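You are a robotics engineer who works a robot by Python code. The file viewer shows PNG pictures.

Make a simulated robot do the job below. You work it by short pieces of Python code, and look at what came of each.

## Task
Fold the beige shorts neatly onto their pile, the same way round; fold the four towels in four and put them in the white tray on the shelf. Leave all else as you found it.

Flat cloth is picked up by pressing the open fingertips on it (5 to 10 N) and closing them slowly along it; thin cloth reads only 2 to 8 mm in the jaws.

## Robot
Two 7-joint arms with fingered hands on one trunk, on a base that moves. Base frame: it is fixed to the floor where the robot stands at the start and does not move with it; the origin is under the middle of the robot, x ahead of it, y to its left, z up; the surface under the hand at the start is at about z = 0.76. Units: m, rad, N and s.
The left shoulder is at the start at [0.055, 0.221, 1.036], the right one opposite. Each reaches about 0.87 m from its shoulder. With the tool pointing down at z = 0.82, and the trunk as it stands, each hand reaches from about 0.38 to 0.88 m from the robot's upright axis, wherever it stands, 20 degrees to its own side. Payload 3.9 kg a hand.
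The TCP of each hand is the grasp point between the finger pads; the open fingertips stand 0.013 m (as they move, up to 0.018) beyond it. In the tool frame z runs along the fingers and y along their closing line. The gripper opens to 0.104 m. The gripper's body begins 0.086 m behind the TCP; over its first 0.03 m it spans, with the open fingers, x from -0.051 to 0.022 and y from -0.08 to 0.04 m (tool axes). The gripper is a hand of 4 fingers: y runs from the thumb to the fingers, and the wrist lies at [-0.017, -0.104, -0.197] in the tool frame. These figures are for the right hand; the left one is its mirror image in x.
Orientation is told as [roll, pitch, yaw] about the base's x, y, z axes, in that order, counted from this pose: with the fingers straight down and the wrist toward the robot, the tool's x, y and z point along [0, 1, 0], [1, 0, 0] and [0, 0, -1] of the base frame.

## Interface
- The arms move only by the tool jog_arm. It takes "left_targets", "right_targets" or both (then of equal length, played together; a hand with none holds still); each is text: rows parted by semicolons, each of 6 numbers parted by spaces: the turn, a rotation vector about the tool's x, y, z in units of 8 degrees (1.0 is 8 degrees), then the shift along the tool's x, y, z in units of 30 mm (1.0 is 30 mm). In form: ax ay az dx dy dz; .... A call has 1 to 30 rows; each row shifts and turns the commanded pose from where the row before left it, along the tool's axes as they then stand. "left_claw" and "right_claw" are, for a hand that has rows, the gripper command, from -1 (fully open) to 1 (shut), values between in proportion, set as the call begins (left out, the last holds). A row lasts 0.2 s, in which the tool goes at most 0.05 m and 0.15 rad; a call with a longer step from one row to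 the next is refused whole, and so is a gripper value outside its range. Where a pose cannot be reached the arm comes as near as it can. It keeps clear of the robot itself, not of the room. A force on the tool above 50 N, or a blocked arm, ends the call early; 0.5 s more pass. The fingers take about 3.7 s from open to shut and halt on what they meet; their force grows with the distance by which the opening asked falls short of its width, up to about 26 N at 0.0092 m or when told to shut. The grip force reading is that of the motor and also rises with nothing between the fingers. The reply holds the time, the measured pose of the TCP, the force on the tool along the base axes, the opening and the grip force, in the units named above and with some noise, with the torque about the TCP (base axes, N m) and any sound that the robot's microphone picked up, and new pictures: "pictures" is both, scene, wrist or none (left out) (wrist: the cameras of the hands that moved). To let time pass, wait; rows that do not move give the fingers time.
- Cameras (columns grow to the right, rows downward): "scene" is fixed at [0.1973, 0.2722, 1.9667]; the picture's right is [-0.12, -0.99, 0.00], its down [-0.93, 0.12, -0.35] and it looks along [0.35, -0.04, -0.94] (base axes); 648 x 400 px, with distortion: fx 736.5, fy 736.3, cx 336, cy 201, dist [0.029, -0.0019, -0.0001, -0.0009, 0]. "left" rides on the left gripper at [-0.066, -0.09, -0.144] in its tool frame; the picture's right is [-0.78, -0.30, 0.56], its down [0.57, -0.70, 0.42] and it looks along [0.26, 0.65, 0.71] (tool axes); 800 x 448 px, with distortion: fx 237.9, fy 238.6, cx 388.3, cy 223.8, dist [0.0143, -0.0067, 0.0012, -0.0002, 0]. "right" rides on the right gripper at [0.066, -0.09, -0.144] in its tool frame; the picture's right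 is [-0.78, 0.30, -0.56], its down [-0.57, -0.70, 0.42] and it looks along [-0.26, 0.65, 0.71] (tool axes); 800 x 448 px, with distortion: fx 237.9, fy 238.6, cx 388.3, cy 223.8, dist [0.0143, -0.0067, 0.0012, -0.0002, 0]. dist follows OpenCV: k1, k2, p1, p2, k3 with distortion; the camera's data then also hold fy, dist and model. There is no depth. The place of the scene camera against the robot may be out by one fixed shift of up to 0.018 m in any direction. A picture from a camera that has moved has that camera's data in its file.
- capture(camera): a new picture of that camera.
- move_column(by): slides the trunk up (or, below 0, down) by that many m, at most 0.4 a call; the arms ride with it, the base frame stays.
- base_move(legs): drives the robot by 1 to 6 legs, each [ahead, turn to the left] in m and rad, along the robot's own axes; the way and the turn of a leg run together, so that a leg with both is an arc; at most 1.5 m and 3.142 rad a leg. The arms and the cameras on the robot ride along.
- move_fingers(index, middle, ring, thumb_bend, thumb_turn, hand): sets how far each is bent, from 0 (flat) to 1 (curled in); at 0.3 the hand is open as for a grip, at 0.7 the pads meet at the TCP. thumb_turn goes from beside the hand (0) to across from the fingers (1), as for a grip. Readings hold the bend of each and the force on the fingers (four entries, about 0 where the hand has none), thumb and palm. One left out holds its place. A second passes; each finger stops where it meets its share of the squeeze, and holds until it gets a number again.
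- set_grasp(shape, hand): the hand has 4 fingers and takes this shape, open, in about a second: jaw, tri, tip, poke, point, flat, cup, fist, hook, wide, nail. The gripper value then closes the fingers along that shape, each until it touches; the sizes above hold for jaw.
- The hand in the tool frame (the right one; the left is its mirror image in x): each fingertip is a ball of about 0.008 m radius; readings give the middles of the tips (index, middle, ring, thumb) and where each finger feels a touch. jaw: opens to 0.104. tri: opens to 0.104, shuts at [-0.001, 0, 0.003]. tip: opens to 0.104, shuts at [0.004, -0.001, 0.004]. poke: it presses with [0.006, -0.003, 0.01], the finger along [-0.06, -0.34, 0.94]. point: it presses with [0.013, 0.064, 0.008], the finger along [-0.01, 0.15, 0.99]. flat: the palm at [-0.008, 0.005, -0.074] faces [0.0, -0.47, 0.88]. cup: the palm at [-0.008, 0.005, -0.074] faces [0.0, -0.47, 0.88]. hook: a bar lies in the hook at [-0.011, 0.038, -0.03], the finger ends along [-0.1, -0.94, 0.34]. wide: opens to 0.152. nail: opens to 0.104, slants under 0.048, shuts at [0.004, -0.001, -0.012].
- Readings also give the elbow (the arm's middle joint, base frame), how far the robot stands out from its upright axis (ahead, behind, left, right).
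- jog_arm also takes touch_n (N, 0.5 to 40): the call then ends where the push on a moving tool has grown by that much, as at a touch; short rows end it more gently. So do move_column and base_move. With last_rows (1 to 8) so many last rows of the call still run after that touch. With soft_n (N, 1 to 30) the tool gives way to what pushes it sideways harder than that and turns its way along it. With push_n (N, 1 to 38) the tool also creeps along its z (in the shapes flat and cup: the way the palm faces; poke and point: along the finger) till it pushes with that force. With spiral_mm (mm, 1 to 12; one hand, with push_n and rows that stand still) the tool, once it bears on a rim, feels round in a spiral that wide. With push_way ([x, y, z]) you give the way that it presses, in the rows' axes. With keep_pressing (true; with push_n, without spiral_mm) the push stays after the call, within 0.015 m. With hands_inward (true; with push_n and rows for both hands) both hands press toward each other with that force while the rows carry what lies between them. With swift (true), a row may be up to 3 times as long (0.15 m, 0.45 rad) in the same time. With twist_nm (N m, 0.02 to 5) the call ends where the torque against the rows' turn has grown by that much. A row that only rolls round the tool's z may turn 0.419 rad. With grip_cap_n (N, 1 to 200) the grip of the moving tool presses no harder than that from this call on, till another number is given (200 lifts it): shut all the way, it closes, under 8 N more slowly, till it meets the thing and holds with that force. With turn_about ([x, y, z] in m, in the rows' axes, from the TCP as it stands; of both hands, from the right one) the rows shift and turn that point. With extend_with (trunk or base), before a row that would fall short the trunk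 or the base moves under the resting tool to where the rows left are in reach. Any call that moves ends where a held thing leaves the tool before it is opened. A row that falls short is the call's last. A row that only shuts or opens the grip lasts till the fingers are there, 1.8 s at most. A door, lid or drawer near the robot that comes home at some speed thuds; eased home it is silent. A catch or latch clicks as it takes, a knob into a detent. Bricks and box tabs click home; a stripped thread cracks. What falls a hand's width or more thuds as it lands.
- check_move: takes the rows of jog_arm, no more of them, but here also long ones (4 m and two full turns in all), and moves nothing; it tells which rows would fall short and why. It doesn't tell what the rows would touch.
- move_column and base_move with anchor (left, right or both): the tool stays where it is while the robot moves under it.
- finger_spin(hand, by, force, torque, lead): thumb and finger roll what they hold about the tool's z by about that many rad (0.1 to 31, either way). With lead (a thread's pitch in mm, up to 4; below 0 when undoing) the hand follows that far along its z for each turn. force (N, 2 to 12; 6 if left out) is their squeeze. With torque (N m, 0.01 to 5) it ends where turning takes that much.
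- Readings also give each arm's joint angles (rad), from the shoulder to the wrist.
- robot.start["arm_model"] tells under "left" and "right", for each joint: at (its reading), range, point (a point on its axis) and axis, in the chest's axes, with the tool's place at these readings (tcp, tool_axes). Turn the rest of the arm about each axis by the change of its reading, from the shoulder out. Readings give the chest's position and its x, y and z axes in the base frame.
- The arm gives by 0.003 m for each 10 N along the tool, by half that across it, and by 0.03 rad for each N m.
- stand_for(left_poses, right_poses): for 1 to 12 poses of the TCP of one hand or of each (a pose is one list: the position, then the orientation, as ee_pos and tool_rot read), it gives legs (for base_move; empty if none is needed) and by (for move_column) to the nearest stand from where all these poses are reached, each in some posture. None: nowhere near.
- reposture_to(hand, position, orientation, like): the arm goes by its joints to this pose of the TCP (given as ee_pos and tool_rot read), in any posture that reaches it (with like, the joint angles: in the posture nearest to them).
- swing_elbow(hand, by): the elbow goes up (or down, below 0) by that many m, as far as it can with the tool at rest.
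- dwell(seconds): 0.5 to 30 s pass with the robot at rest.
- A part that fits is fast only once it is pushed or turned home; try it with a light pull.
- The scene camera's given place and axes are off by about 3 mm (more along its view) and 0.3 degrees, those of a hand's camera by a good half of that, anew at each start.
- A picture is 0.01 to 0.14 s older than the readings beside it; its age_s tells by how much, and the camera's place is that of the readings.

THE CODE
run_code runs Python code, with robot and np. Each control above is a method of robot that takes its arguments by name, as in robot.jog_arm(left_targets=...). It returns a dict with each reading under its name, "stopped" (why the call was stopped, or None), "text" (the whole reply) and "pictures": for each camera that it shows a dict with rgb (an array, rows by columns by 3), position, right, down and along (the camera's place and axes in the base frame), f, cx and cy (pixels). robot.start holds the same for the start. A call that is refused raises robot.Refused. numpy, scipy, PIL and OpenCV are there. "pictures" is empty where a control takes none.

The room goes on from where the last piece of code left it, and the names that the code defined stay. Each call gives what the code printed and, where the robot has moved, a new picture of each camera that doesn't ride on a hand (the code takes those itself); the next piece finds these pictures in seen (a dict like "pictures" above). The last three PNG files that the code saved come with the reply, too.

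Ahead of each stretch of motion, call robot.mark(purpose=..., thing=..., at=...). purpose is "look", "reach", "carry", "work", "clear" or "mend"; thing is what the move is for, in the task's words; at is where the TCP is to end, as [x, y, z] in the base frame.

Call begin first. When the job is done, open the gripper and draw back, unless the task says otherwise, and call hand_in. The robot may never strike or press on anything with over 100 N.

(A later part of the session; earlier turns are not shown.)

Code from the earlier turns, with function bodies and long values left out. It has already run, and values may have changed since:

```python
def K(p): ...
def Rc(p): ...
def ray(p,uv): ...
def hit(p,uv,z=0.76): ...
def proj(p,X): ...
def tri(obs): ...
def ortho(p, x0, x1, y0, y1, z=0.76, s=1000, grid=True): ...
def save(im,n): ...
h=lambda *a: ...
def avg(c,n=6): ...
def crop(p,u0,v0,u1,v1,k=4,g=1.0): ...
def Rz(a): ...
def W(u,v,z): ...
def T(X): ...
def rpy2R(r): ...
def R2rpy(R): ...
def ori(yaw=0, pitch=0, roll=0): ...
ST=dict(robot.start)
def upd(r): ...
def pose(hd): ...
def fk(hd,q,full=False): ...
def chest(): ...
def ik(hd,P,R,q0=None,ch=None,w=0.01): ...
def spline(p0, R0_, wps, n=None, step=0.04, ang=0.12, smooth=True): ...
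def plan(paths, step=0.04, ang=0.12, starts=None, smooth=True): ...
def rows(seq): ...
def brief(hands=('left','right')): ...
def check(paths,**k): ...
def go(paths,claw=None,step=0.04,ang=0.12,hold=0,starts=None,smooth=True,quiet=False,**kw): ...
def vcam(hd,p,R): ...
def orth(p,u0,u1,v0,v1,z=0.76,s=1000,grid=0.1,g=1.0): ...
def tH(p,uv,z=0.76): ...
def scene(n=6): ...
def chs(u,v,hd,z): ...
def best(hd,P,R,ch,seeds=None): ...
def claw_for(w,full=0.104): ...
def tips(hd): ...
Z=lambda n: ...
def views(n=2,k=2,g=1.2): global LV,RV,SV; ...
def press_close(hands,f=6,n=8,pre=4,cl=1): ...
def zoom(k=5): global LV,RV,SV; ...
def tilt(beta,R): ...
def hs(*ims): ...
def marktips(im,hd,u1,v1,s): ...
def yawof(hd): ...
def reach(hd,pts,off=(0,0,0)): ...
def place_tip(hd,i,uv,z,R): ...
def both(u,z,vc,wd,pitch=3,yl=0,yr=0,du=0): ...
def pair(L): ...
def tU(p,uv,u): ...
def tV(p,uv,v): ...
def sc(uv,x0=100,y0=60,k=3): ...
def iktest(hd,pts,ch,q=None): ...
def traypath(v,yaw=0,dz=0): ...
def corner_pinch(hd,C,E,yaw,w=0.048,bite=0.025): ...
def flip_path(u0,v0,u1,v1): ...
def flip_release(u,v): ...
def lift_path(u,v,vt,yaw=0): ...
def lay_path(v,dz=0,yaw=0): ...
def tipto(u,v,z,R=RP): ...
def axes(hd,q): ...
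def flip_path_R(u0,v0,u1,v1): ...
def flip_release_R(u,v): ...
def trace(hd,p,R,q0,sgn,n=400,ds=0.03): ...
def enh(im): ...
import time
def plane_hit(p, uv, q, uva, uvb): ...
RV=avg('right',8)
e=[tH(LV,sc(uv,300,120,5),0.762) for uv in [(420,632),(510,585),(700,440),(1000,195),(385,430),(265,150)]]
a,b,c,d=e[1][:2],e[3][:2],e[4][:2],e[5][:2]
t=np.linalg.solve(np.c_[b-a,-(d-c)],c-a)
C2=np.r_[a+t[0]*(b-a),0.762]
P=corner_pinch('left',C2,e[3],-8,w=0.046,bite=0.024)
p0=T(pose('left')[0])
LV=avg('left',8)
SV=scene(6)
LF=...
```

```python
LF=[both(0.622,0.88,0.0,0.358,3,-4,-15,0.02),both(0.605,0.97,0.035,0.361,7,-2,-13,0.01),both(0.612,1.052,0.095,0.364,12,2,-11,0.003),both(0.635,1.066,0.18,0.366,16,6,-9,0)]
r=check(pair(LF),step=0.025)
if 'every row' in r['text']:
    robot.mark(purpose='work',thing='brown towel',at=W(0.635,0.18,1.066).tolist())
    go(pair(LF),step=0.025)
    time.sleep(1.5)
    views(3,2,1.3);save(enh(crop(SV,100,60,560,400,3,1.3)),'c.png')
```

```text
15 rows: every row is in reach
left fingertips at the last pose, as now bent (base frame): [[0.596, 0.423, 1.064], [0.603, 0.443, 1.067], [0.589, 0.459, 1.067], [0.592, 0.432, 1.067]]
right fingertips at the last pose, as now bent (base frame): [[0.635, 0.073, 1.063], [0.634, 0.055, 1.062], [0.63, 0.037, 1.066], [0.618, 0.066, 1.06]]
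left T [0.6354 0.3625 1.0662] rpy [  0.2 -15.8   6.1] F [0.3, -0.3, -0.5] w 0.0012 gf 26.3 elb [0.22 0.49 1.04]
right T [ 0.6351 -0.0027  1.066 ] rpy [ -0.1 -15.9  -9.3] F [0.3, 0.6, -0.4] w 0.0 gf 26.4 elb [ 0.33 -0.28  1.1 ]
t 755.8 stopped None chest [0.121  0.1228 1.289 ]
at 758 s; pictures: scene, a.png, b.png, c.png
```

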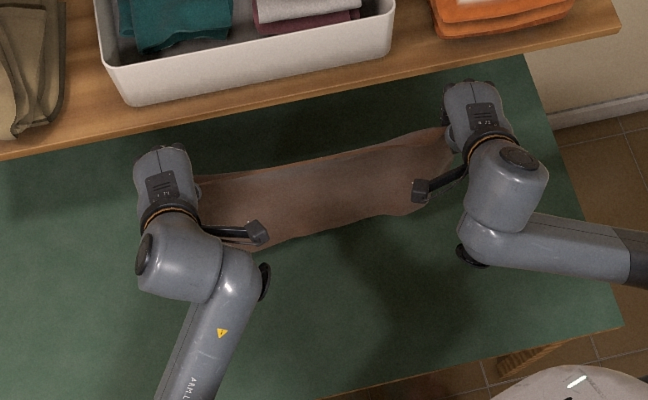

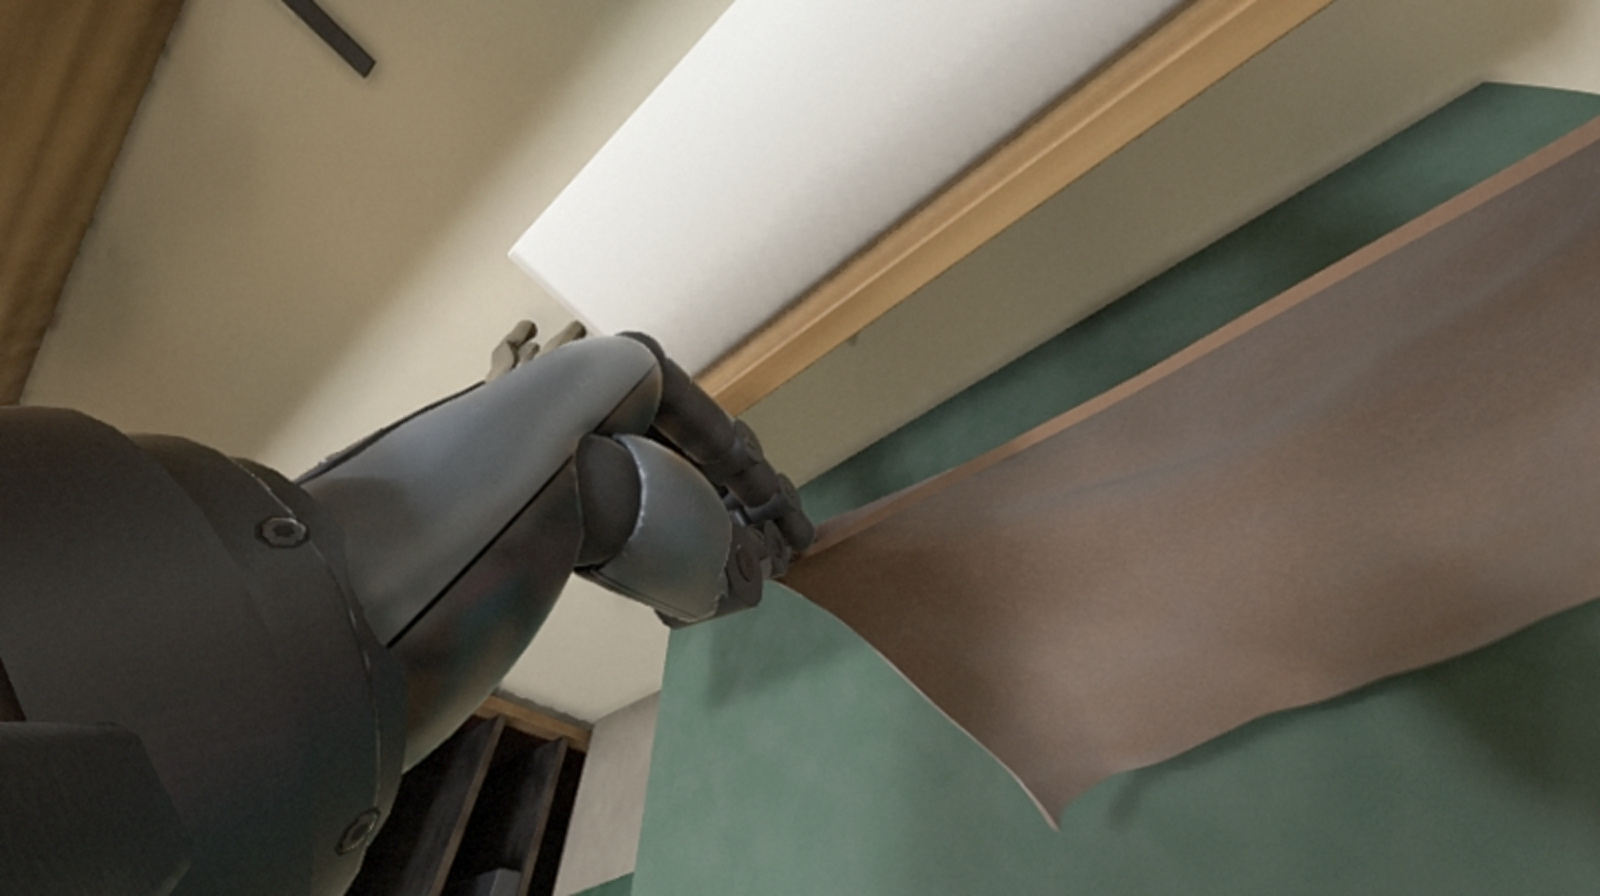

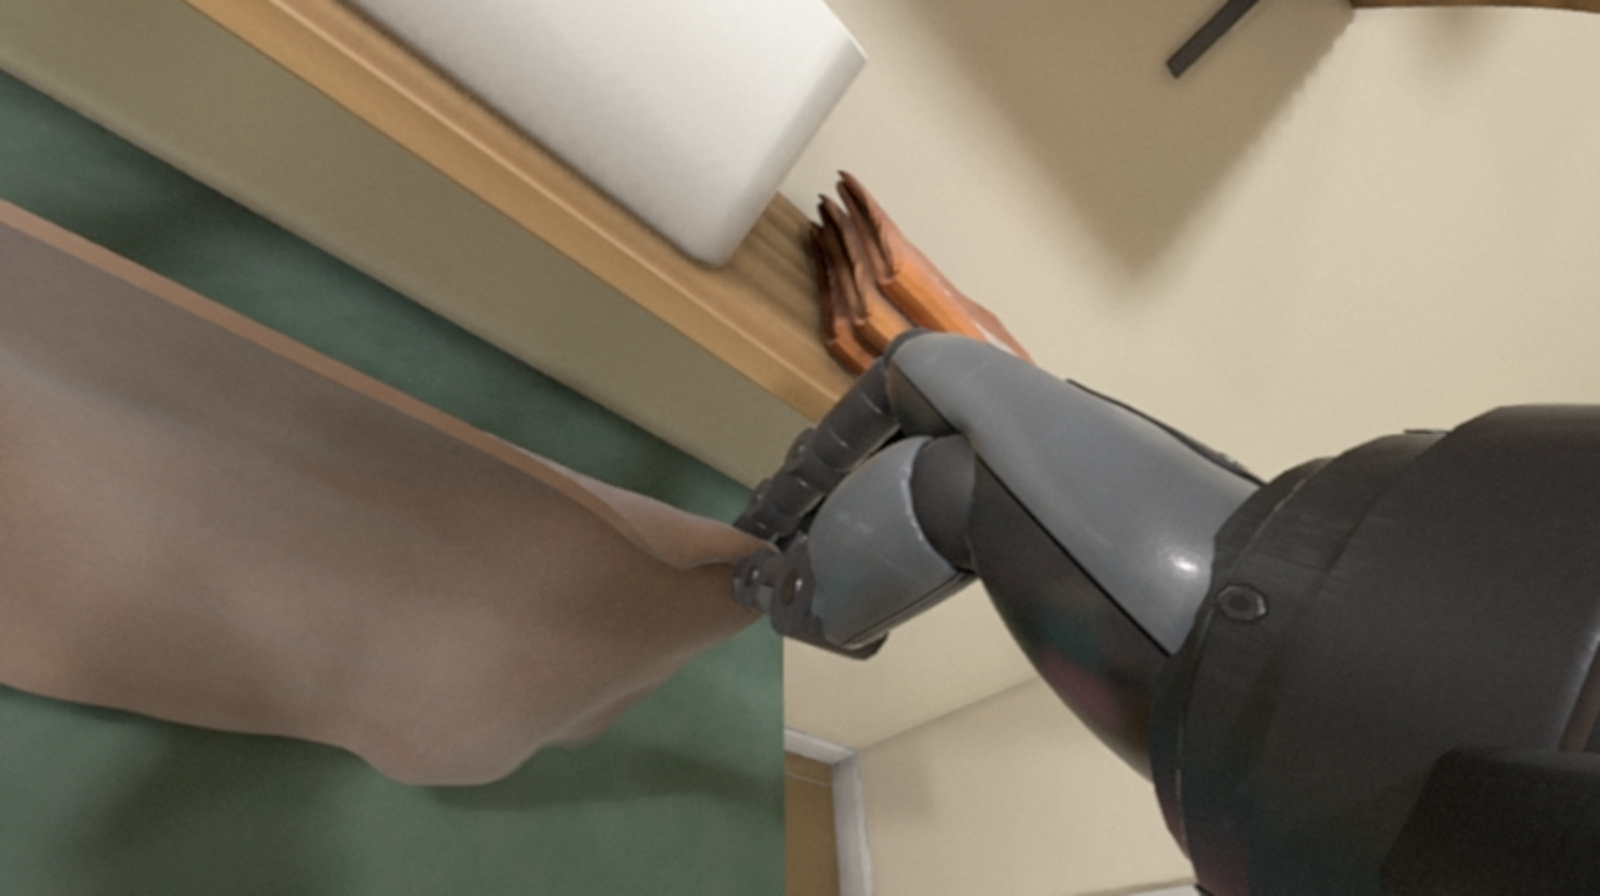

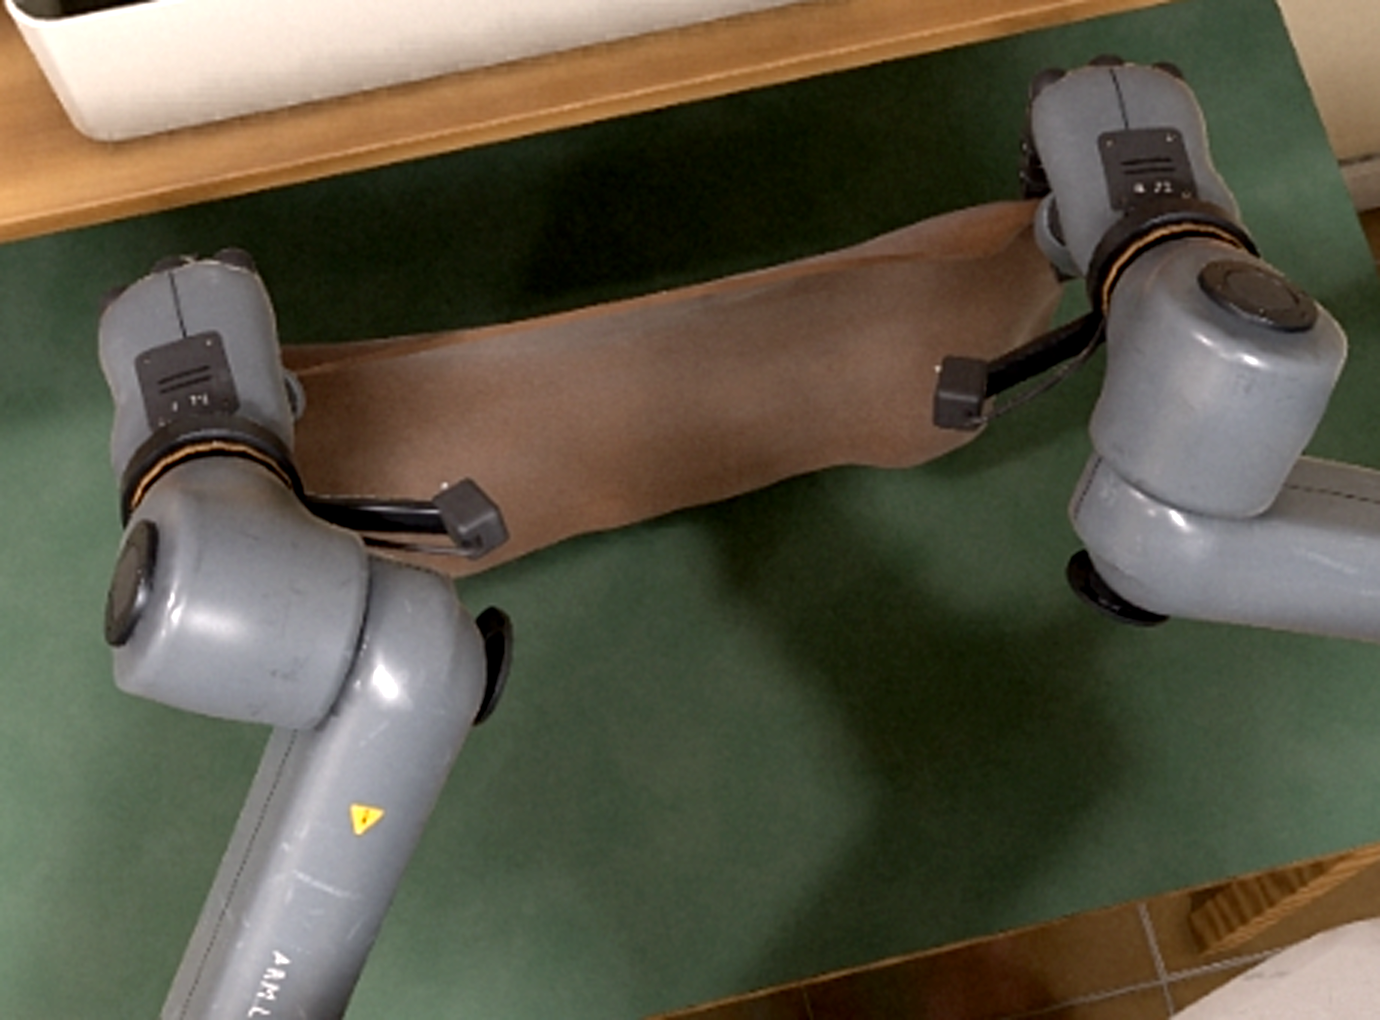

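```python
for z in (0.78,0.80):
    print('z',z)
    for uv in [(1058,830),(1100,778),(1260,716),(1450,660),(1590,600)]: print(' L',tH(LV,h(*uv),z))
    for uv in [(10,686),(200,725),(340,745),(410,785),(490,782),(540,748),(580,742),(615,720)]: print(' R',tH(RV,h(*uv),z))
    for uv in [(455,577),(600,528),(720,500),(840,464),(905,466),(985,425)]: print(' S',tH(SV,sc(uv),z))
save(enh(crop(RV,150,290,400,420,6,1.3)),'b.png');save(enh(crop(LV,400,290,650,430,6,1.3)),'a.png')
```

```text
z 0.78
 L [0.5969 0.3725 0.78  ]
 L [0.616  0.3362 0.78  ]
 L [0.6243 0.2423 0.78  ]
 L [0.6243 0.1554 0.78  ]
 L [0.6291 0.0931 0.78  ]
 R [0.6181 0.2259 0.78  ]
 R [0.6201 0.1528 0.78  ]
 R [0.624  0.0908 0.78  ]
 R [0.6118 0.047  0.78  ]
 R [0.6205 0.0046 0.78  ]
 R [ 0.6445 -0.0187  0.78  ]
 R [ 0.6536 -0.0451  0.78  ]
 R [ 0.6736 -0.0673  0.78  ]
 S [0.619  0.3104 0.78  ]
 S [0.6284 0.2255 0.78  ]
 S [0.6289 0.1558 0.78  ]
 S [0.6341 0.0842 0.78  ]
 S [0.6244 0.0485 0.78  ]
 S [ 0.6379 -0.0026  0.78  ]
z 0.8
 L [0.5929 0.3681 0.8   ]
 L [0.611  0.3336 0.8   ]
 L [0.6189 0.2443 0.8   ]
 L [0.6189 0.1619 0.8   ]
 L [0.6235 0.1027 0.8   ]
 R [0.6133 0.2187 0.8   ]
 R [0.6152 0.1493 0.8   ]
 R [0.6189 0.0904 0.8   ]
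 R [0.6074 0.0488 0.8   ]
 R [0.6156 0.0085 0.8   ]
 R [ 0.6383 -0.0136  0.8   ]
 R [ 0.647  -0.0386  0.8   ]
 R [ 0.666  -0.0598  0.8   ]
 S [0.6127 0.3095 0.8   ]
 S [0.6218 0.226  0.8   ]
 S [0.6224 0.1575 0.8   ]
 S [0.6275 0.0871 0.8   ]
 S [0.6179 0.052  0.8   ]
 S [0.6312 0.0017 0.8   ]
at 758 s; pictures: b.png, a.png
```

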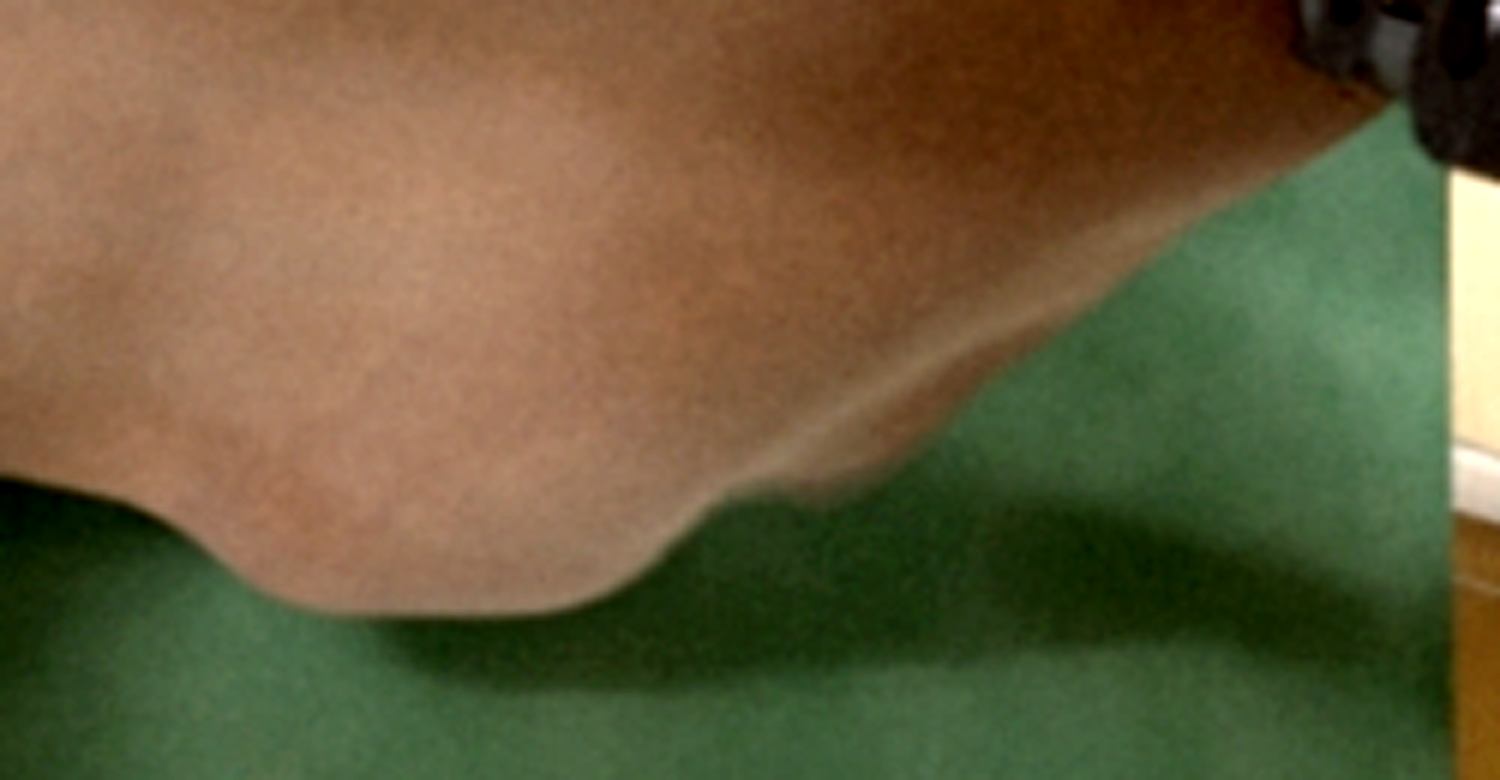

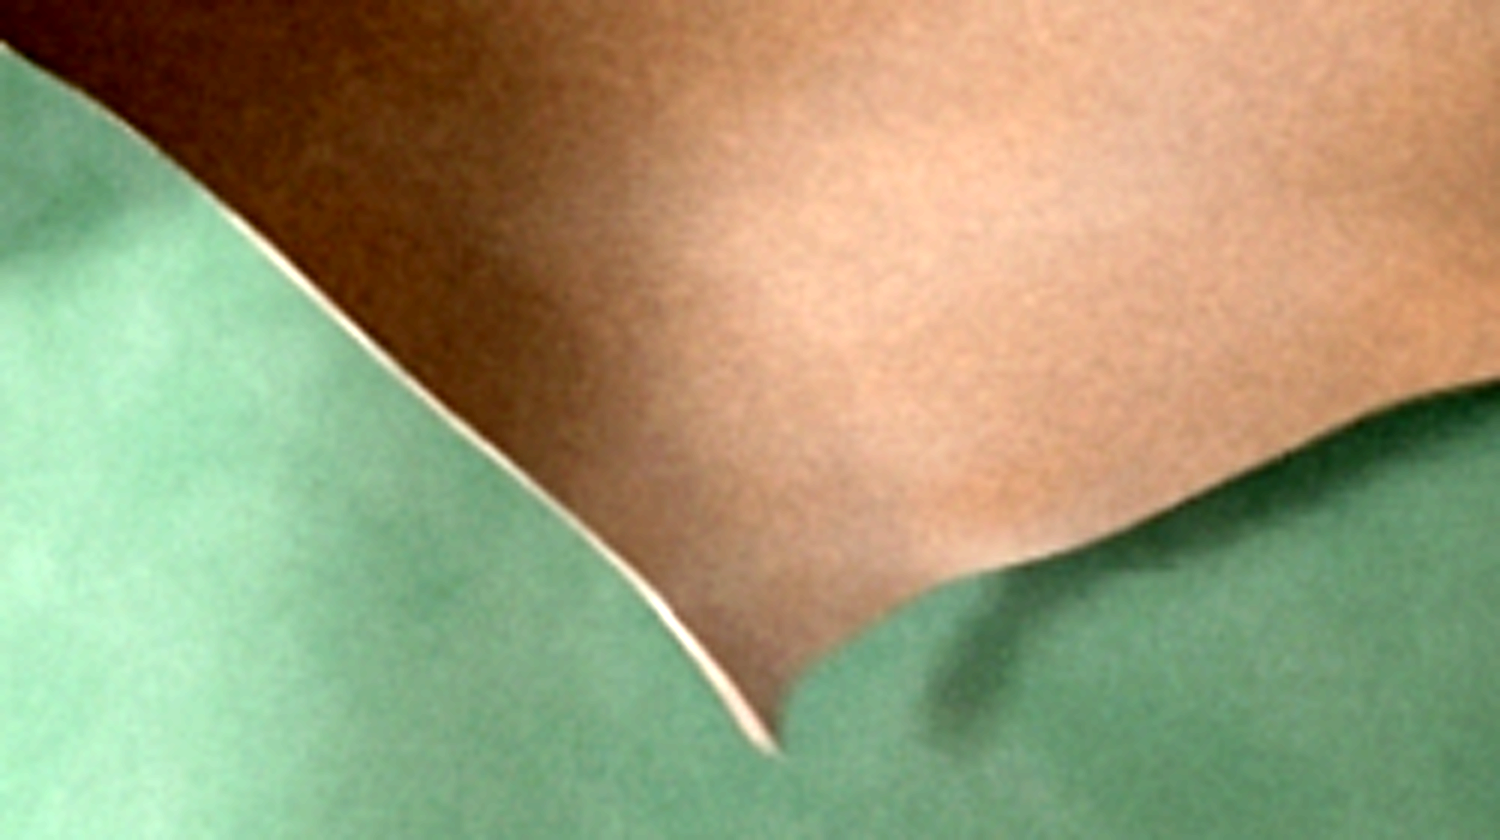

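```python
vc=0.18;wd=0.366
A=[both(0.585,1.068,vc,wd,2,6,-9),both(0.545,1.062,vc,wd,-11,6,-10)]
SW=[both(0.552,1.04,vc,wd,-8,5,-9),both(0.578,1.022,vc,wd,-4,4,-8),both(0.613,1.003,vc,wd,0,3,-7),both(0.657,0.972,vc,wd,6,2,-6),both(0.694,0.927,vc,wd,12,1,-5),both(0.708,0.895,vc,wd,15,0,-4)]
r=check(pair(A+SW),step=0.022)
if 'every row' not in r['text']:
    A=[both(0.59,1.068,vc,wd,2,10,-12),both(0.552,1.06,vc,wd,-11,14,-17)]
    SW[0]=both(0.558,1.04,vc,wd,-8,11,-14);SW[1]=both(0.582,1.022,vc,wd,-4,7,-10)
    r=check(pair(A+SW),step=0.022)
```

```text
16 rows: every row is in reach
left fingertips at the last pose, as now bent (base frame): [[0.668, 0.43, 0.893], [0.678, 0.449, 0.895], [0.665, 0.467, 0.896], [0.665, 0.44, 0.896]]
right fingertips at the last pose, as now bent (base frame): [[0.708, 0.081, 0.892], [0.708, 0.063, 0.891], [0.705, 0.045, 0.895], [0.69, 0.074, 0.889]]
at 758 s; pictures: scene
```

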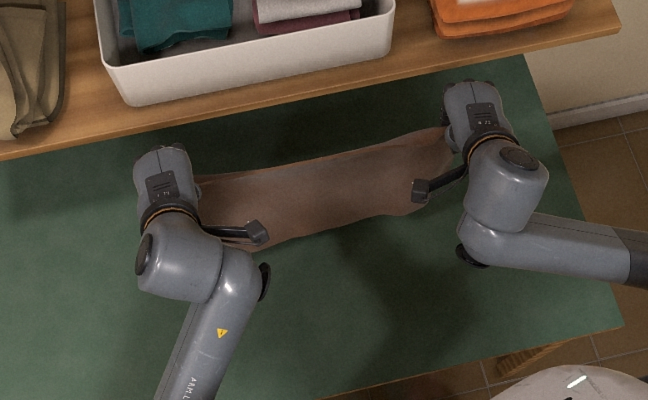

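```python
robot.mark(purpose='work',thing='brown towel',at=W(0.708,0.18,0.895).tolist())
go(pair(A),step=0.022,quiet=True)
go(pair(SW),step=0.02)
views(3,2,1.3);save(enh(crop(SV,100,60,560,400,3,1.3)),'c.png')
```

```text
left T [0.7076 0.3627 0.8935] rpy [ -0.4 -14.4   0.4] F [0.2, 0.4, -0.6] w 0.0009 gf 26.0 elb [0.22 0.47 1.03]
right T [ 0.7073 -0.003   0.894 ] rpy [  0.  -14.8  -4.2] F [0.9, 0.0, 0.0] w 0.0 gf 25.8 elb [ 0.32 -0.26  1.08]
t 762.7 stopped None chest [0.1214 0.1238 1.2898]
at 763 s; pictures: scene, a.png, b.png, c.png
```

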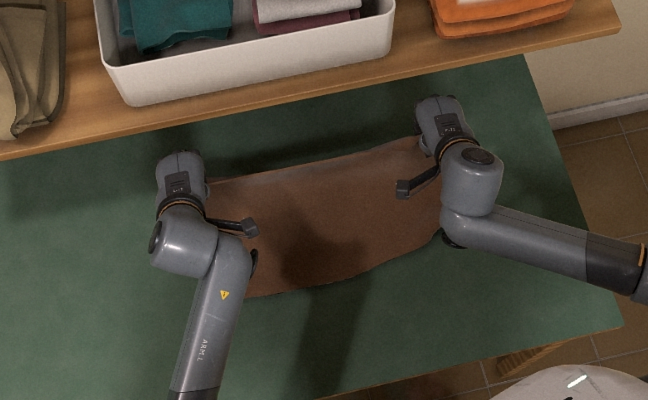

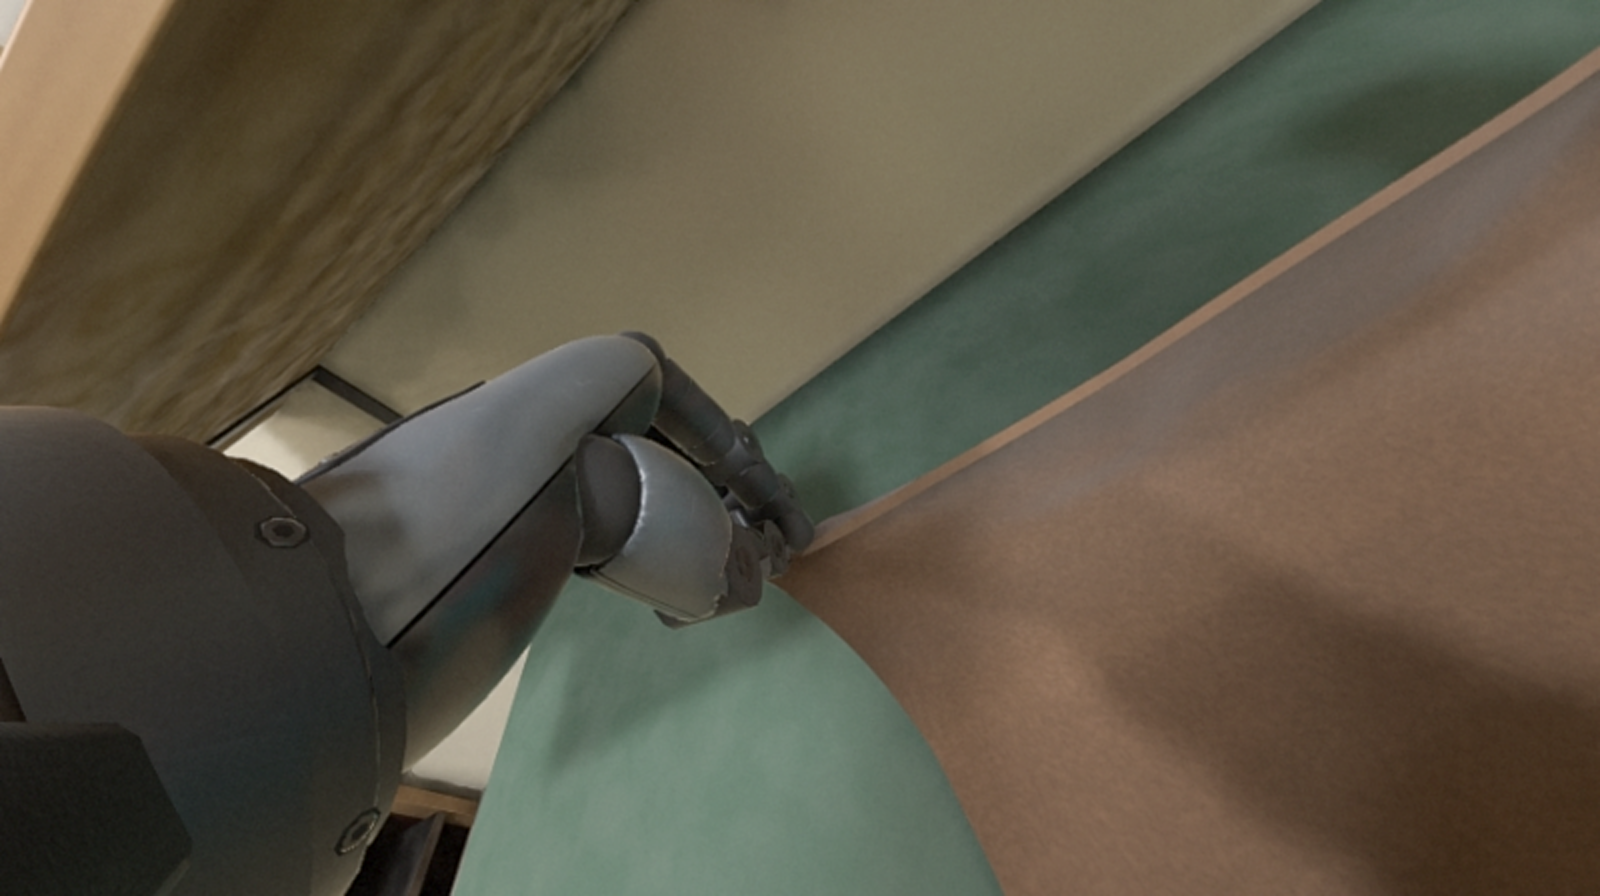

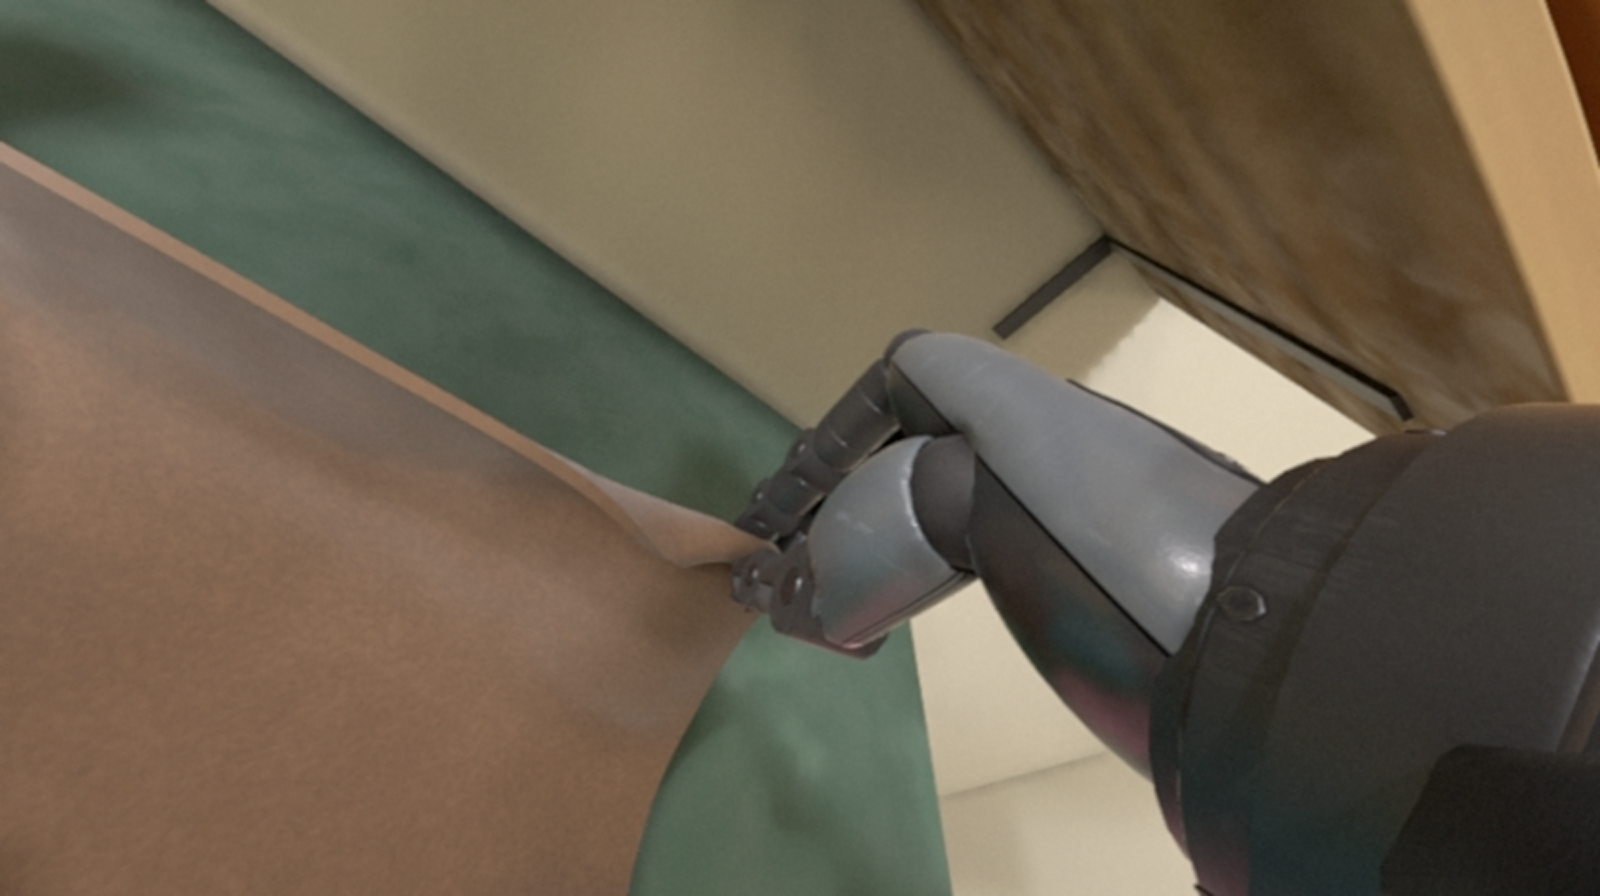

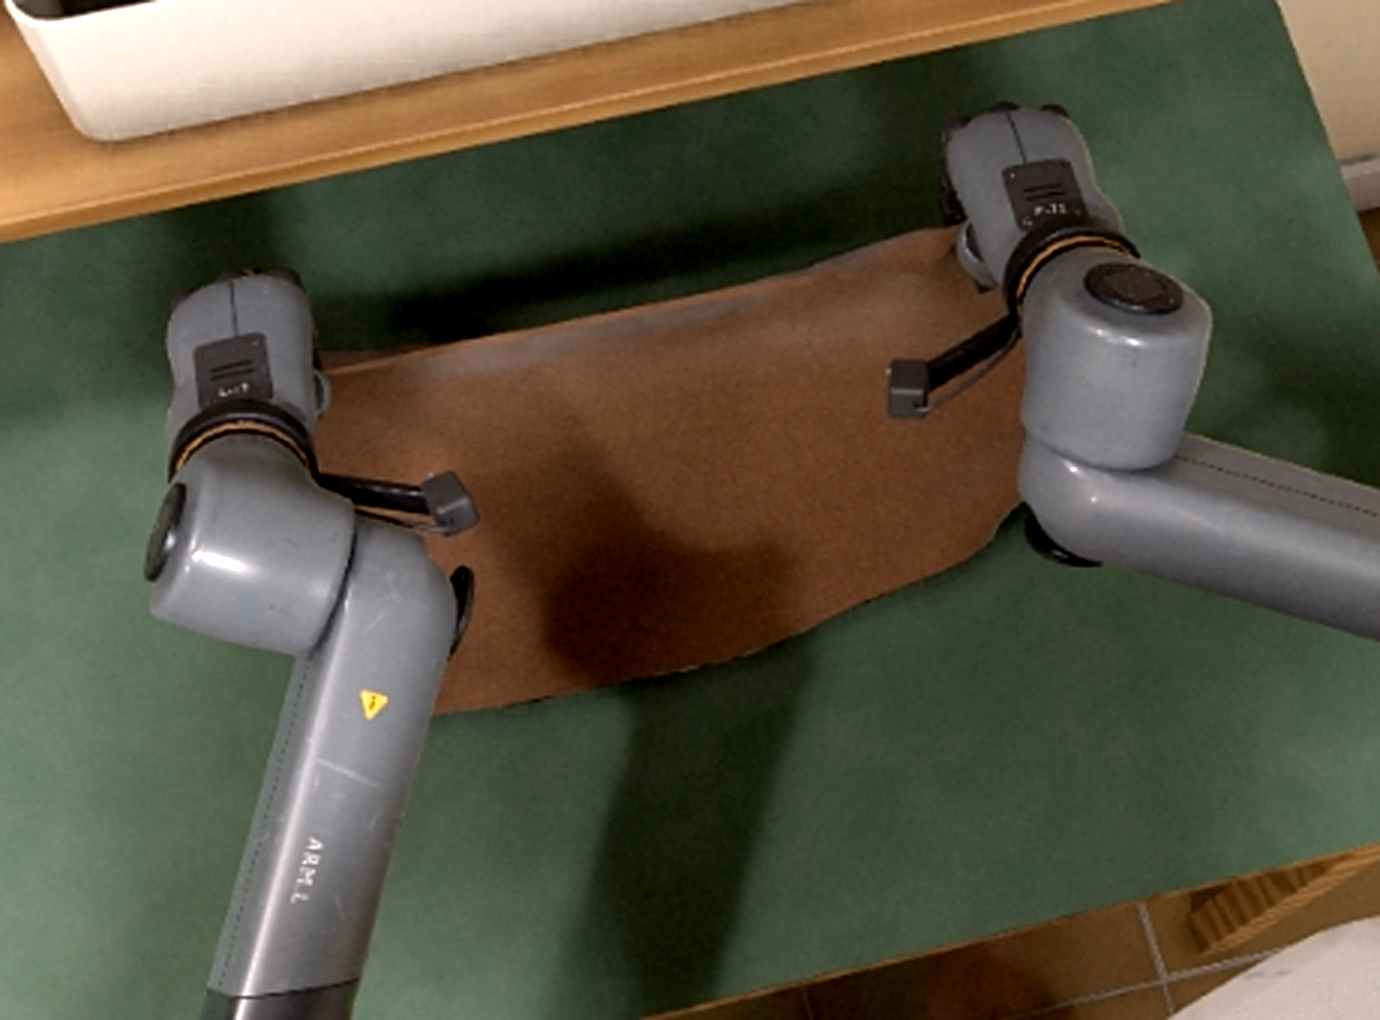

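```python
SV=scene(10)
save(enh(orth(SV,0.48,0.75,-0.1,0.42,0.763,2700,0.05,1.4)),'c.png')
save(enh(crop(SV,380,200,470,280,12,1.5)),'a.png')
print(tH(RV,h(630,893),0.763),tH(RV,h(655,800),0.763),tH(LV,h(1000,893),0.763))
```

```text
[ 0.6279 -0.0405  0.763 ] [ 0.6599 -0.0416  0.763 ] [0.6214 0.3748 0.763 ]
at 763 s; pictures: c.png, a.png
```

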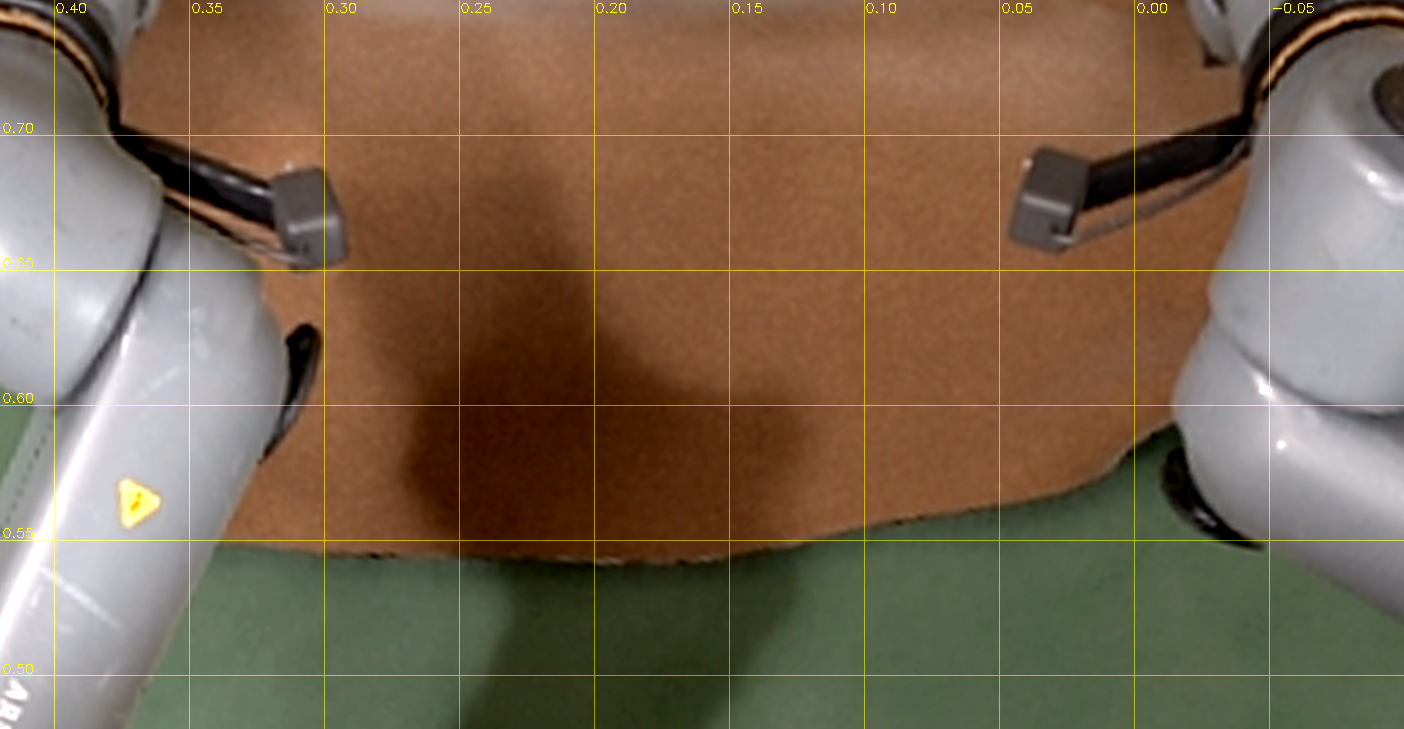

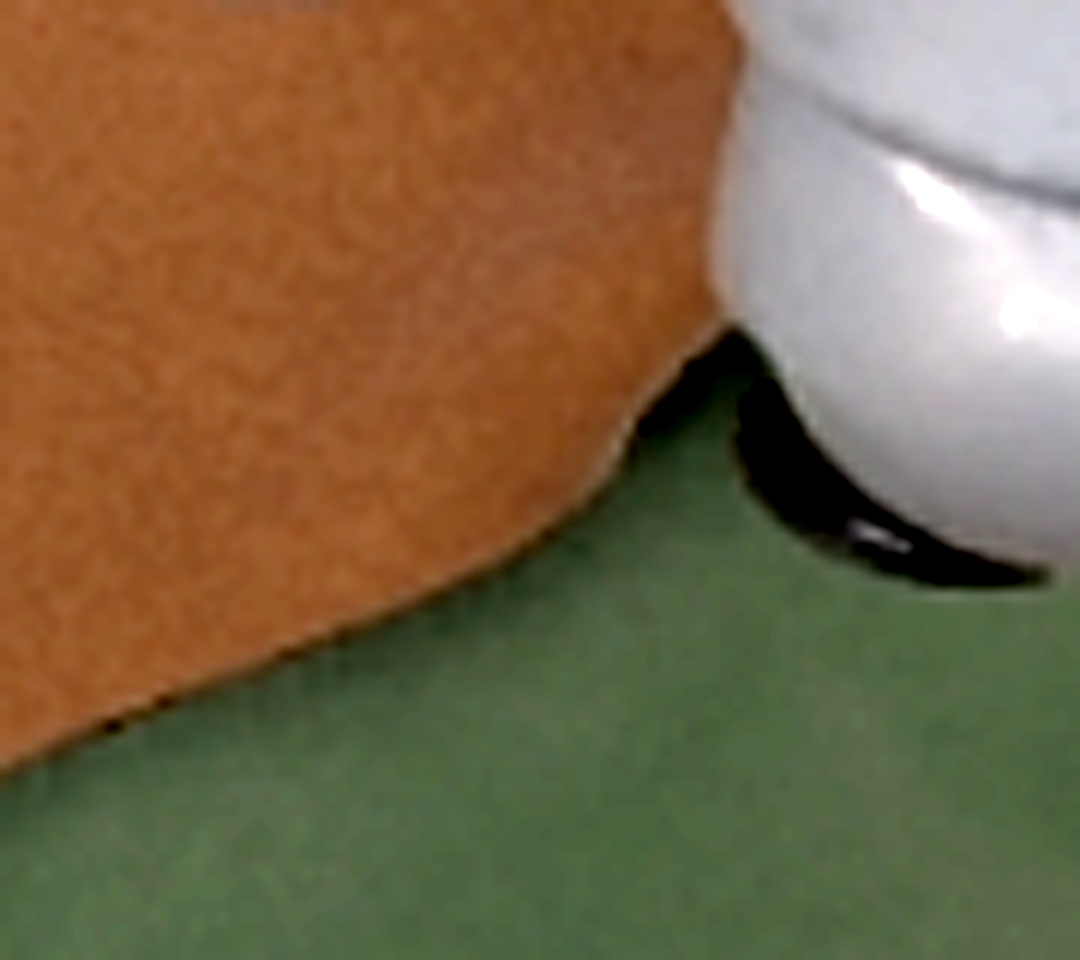

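```python
def bz(u,z,pitch,yl,yr,dz=0,du=0,wd=0.366,vc=0.18):
    return (W(u+du,vc+wd/2,z+dz),ori(yl,pitch)),(W(u-du,vc-wd/2,z-dz),ori(yr,pitch))
for y in (0,8,16):
  for u,p in ((0.50,-28),(0.485,-33)):
    UP=[bz(0.675,0.945,9,y/4,-4),bz(0.61,1.01,-2,y/2,-y/2-2),bz(0.55,1.05,-15,y,-y),bz(u,1.06,p,y,-y,0.005)]
    DN=[bz(u+0.002,1.032,p+1,y,-y,0.012),bz(0.535,1.015,-19,y*.8,-y*.8,0.012),bz(0.585,0.998,-6,y/2,-y/2,0.012),bz(0.637,0.966,4,2,-4,0.008,0.005),bz(0.677,0.924,11,1,-4,0.005,0.008),bz(0.692,0.892,14,0,-4,0.003,0.009)]
    print(y,u,p,end=' ');o=plan(pair(UP+DN),step=0.03);a={hd+'_targets':';'.join(rows(s)[:30]) for hd,s in o.items()}
    print(len(o['left']),robot.check_move(**a)['text'].split('\nleft fingertips')[0][:260])
iktest('right',[(T(p),R) for p,R in o['right'][::2]],chest())
```

```text
0 0.5 -28 21 every row is in reach
0 0.485 -33 22 right hand would fall short: row 10 (row 10: joint 4, 6 at its end (1 is at the shoulder); short by 0.023 m and 0.122 rad; another posture of the arm reaches the last pose; with extend_with the robot looks for a place from which the rows are in reach)
8 0.5 -28 21 right hand would fall short: row 9 (row 9: joint 4, 6 at its end (1 is at the shoulder); short by 0.008 m and 0.017 rad; another posture of the arm reaches the last pose; with extend_with the robot looks for a place from which the rows are in reach)
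8 0.485 -33 22 left hand would fall short: row 10 (row 10: joint 4, 6 at its end (1 is at the shoulder); short by 0.018 m and 0.087 rad; another posture of the arm reaches the last pose; with extend_with the robot looks for a place from which the rows are in reach)
right han
16 0.5 -28 21 left hand would fall short: row 9 (row 9: joint 4, 6 at its end (1 is at the shoulder); short by 0.007 m and 0.017 rad; another posture of the arm reaches the last pose; with extend_with the robot looks for a place from which the rows are in reach)
right hand 
16 0.485 -33 22 left hand would fall short: row 9 (row 9: joint 4, 6 at its end (1 is at the shoulder); short by 0.007 m and 0.017 rad; another posture of the arm reaches the last pose; with extend_with the robot looks for a place from which the rows are in reach)
right hand 
   [ 0.707 -0.003  0.894] err 0.0 0.0 q [ 0.34  0.71 -0.93  1.82 -0.19 -1.08  1.34] elb [ 0.32 -0.26  1.08] wr [ 0.56 -0.01  1.06]
   [ 0.676 -0.003  0.944] err 0.0 0.0 q [ 0.35  0.78 -0.87  2.04  0.01 -1.28  1.23] elb [ 0.32 -0.27  1.09] wr [ 0.54 -0.01  1.12]
   [ 0.636 -0.003  0.988] err 0.0 0.0 q [ 0.36  0.78 -0.79  2.22  0.17 -1.55  1.22] elb [ 0.32 -0.28  1.1 ] wr [ 0.52 -0.01  1.18]
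   [ 0.589 -0.003  1.027] err 0.0 0.0 q [ 0.38  0.74 -0.69  2.36  0.35 -1.84  1.25] elb [ 0.33 -0.27  1.09] wr [ 0.51 -0.    1.23]
   [ 0.538 -0.003  1.051] err 0.0 0.001 q [ 0.46  0.86 -0.64  2.48  0.75 -1.98  1.48] elb [ 0.34 -0.29  1.13] wr [ 0.5  -0.01  1.27]
   [ 0.486 -0.003  1.055] err 0.009 0.041 q [ 0.5   0.95 -0.57  2.48  1.17 -1.98  1.58] elb [ 0.35 -0.31  1.15] wr [ 0.51 -0.02  1.27]
   [ 0.496 -0.003  1.013] err 0.002 0.006 q [ 0.32  0.82 -0.61  2.48  0.81 -1.98  1.44] elb [ 0.31 -0.29  1.1 ] wr [ 0.49 -0.02  1.23]
   [ 0.551 -0.003  0.998] err 0.0 0.0 q [ 0.37  0.87 -0.75  2.41  0.54 -1.79  1.36] elb [ 0.32 -0.29  1.11] wr [ 0.5  -0.01  1.21]
   [ 0.599 -0.003  0.979] err 0.0 0.0 q [ 0.38  0.9  -0.85  2.32  0.3  -1.57  1.3 ] elb [ 0.32 -0.3   1.12] wr [ 0.5  -0.01  1.18]
   [ 0.639 -0.003  0.952] err 0.0 0.0 q [ 0.38  0.89 -0.93  2.18  0.1  -1.36  1.3 ] elb [ 0.32 -0.3   1.11] wr [ 0.52 -0.01  1.14]
   [ 0.672 -0.003  0.913] err 0.0 0.0 q [ 0.37  0.83 -0.99  1.99 -0.09 -1.19  1.38] elb [ 0.32 -0.28  1.1 ] wr [ 0.53 -0.01  1.08]
at 763 s; pictures: scene
```

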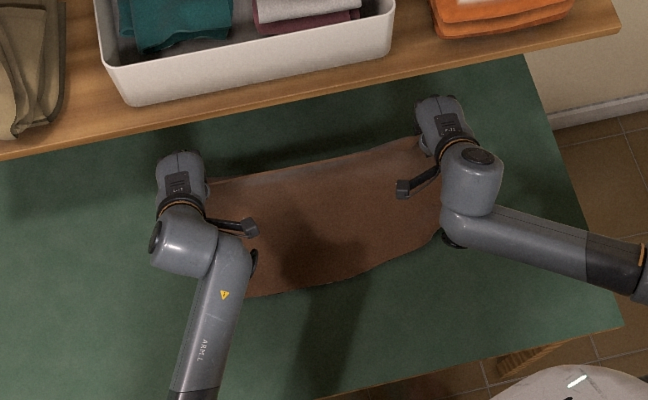

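```python
UP=[bz(0.675,0.95,9,0,-4),bz(0.618,1.015,-1,0,-2,0.004),bz(0.56,1.06,-14,0,0,0.008),bz(0.503,1.062,-28,0,0,0.012)]
DN=[bz(0.503,1.03,-27,0,0,0.013),bz(0.538,1.016,-19,0,0,0.013),bz(0.59,1.0,-6,0,-1,0.012),bz(0.645,0.968,5,0,-3,0.008,0.005),bz(0.685,0.925,12,0,-4,0.005,0.008),bz(0.70,0.892,14,0,-4,0.003,0.009)]
r=check(pair(UP+DN),step=0.03)
if 'every row' in r['text']:
    robot.mark(purpose='mend',thing='brown towel',at=W(0.503,0.18,1.062).tolist())
    go(pair(UP),step=0.025)
    time.sleep(1.5)
    views(3,2,1.3);save(enh(crop(SV,100,60,560,400,3,1.3)),'c.png')
```

```text
20 rows: every row is in reach
left fingertips at the last pose, as now bent (base frame): [[0.668, 0.431, 0.893], [0.678, 0.45, 0.895], [0.665, 0.468, 0.896], [0.665, 0.44, 0.896]]
right fingertips at the last pose, as now bent (base frame): [[0.691, 0.079, 0.886], [0.691, 0.061, 0.885], [0.688, 0.043, 0.889], [0.674, 0.071, 0.884]]
left T [0.5008 0.3626 1.0727] rpy [ 0.6 27.6 -0. ] F [0.3, 0.3, -0.7] w 0.0009 gf 25.9 elb [0.26 0.58 1.12]
right T [ 0.5022 -0.0041  1.05  ] rpy [-0.  27.9  0.1] F [0.8, 0.9, 0.0] w 0.0 gf 26.2 elb [ 0.34 -0.3   1.14]
t 765.9 stopped None chest [0.1211 0.1235 1.2897]
at 768 s; pictures: scene, a.png, b.png, c.png
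```

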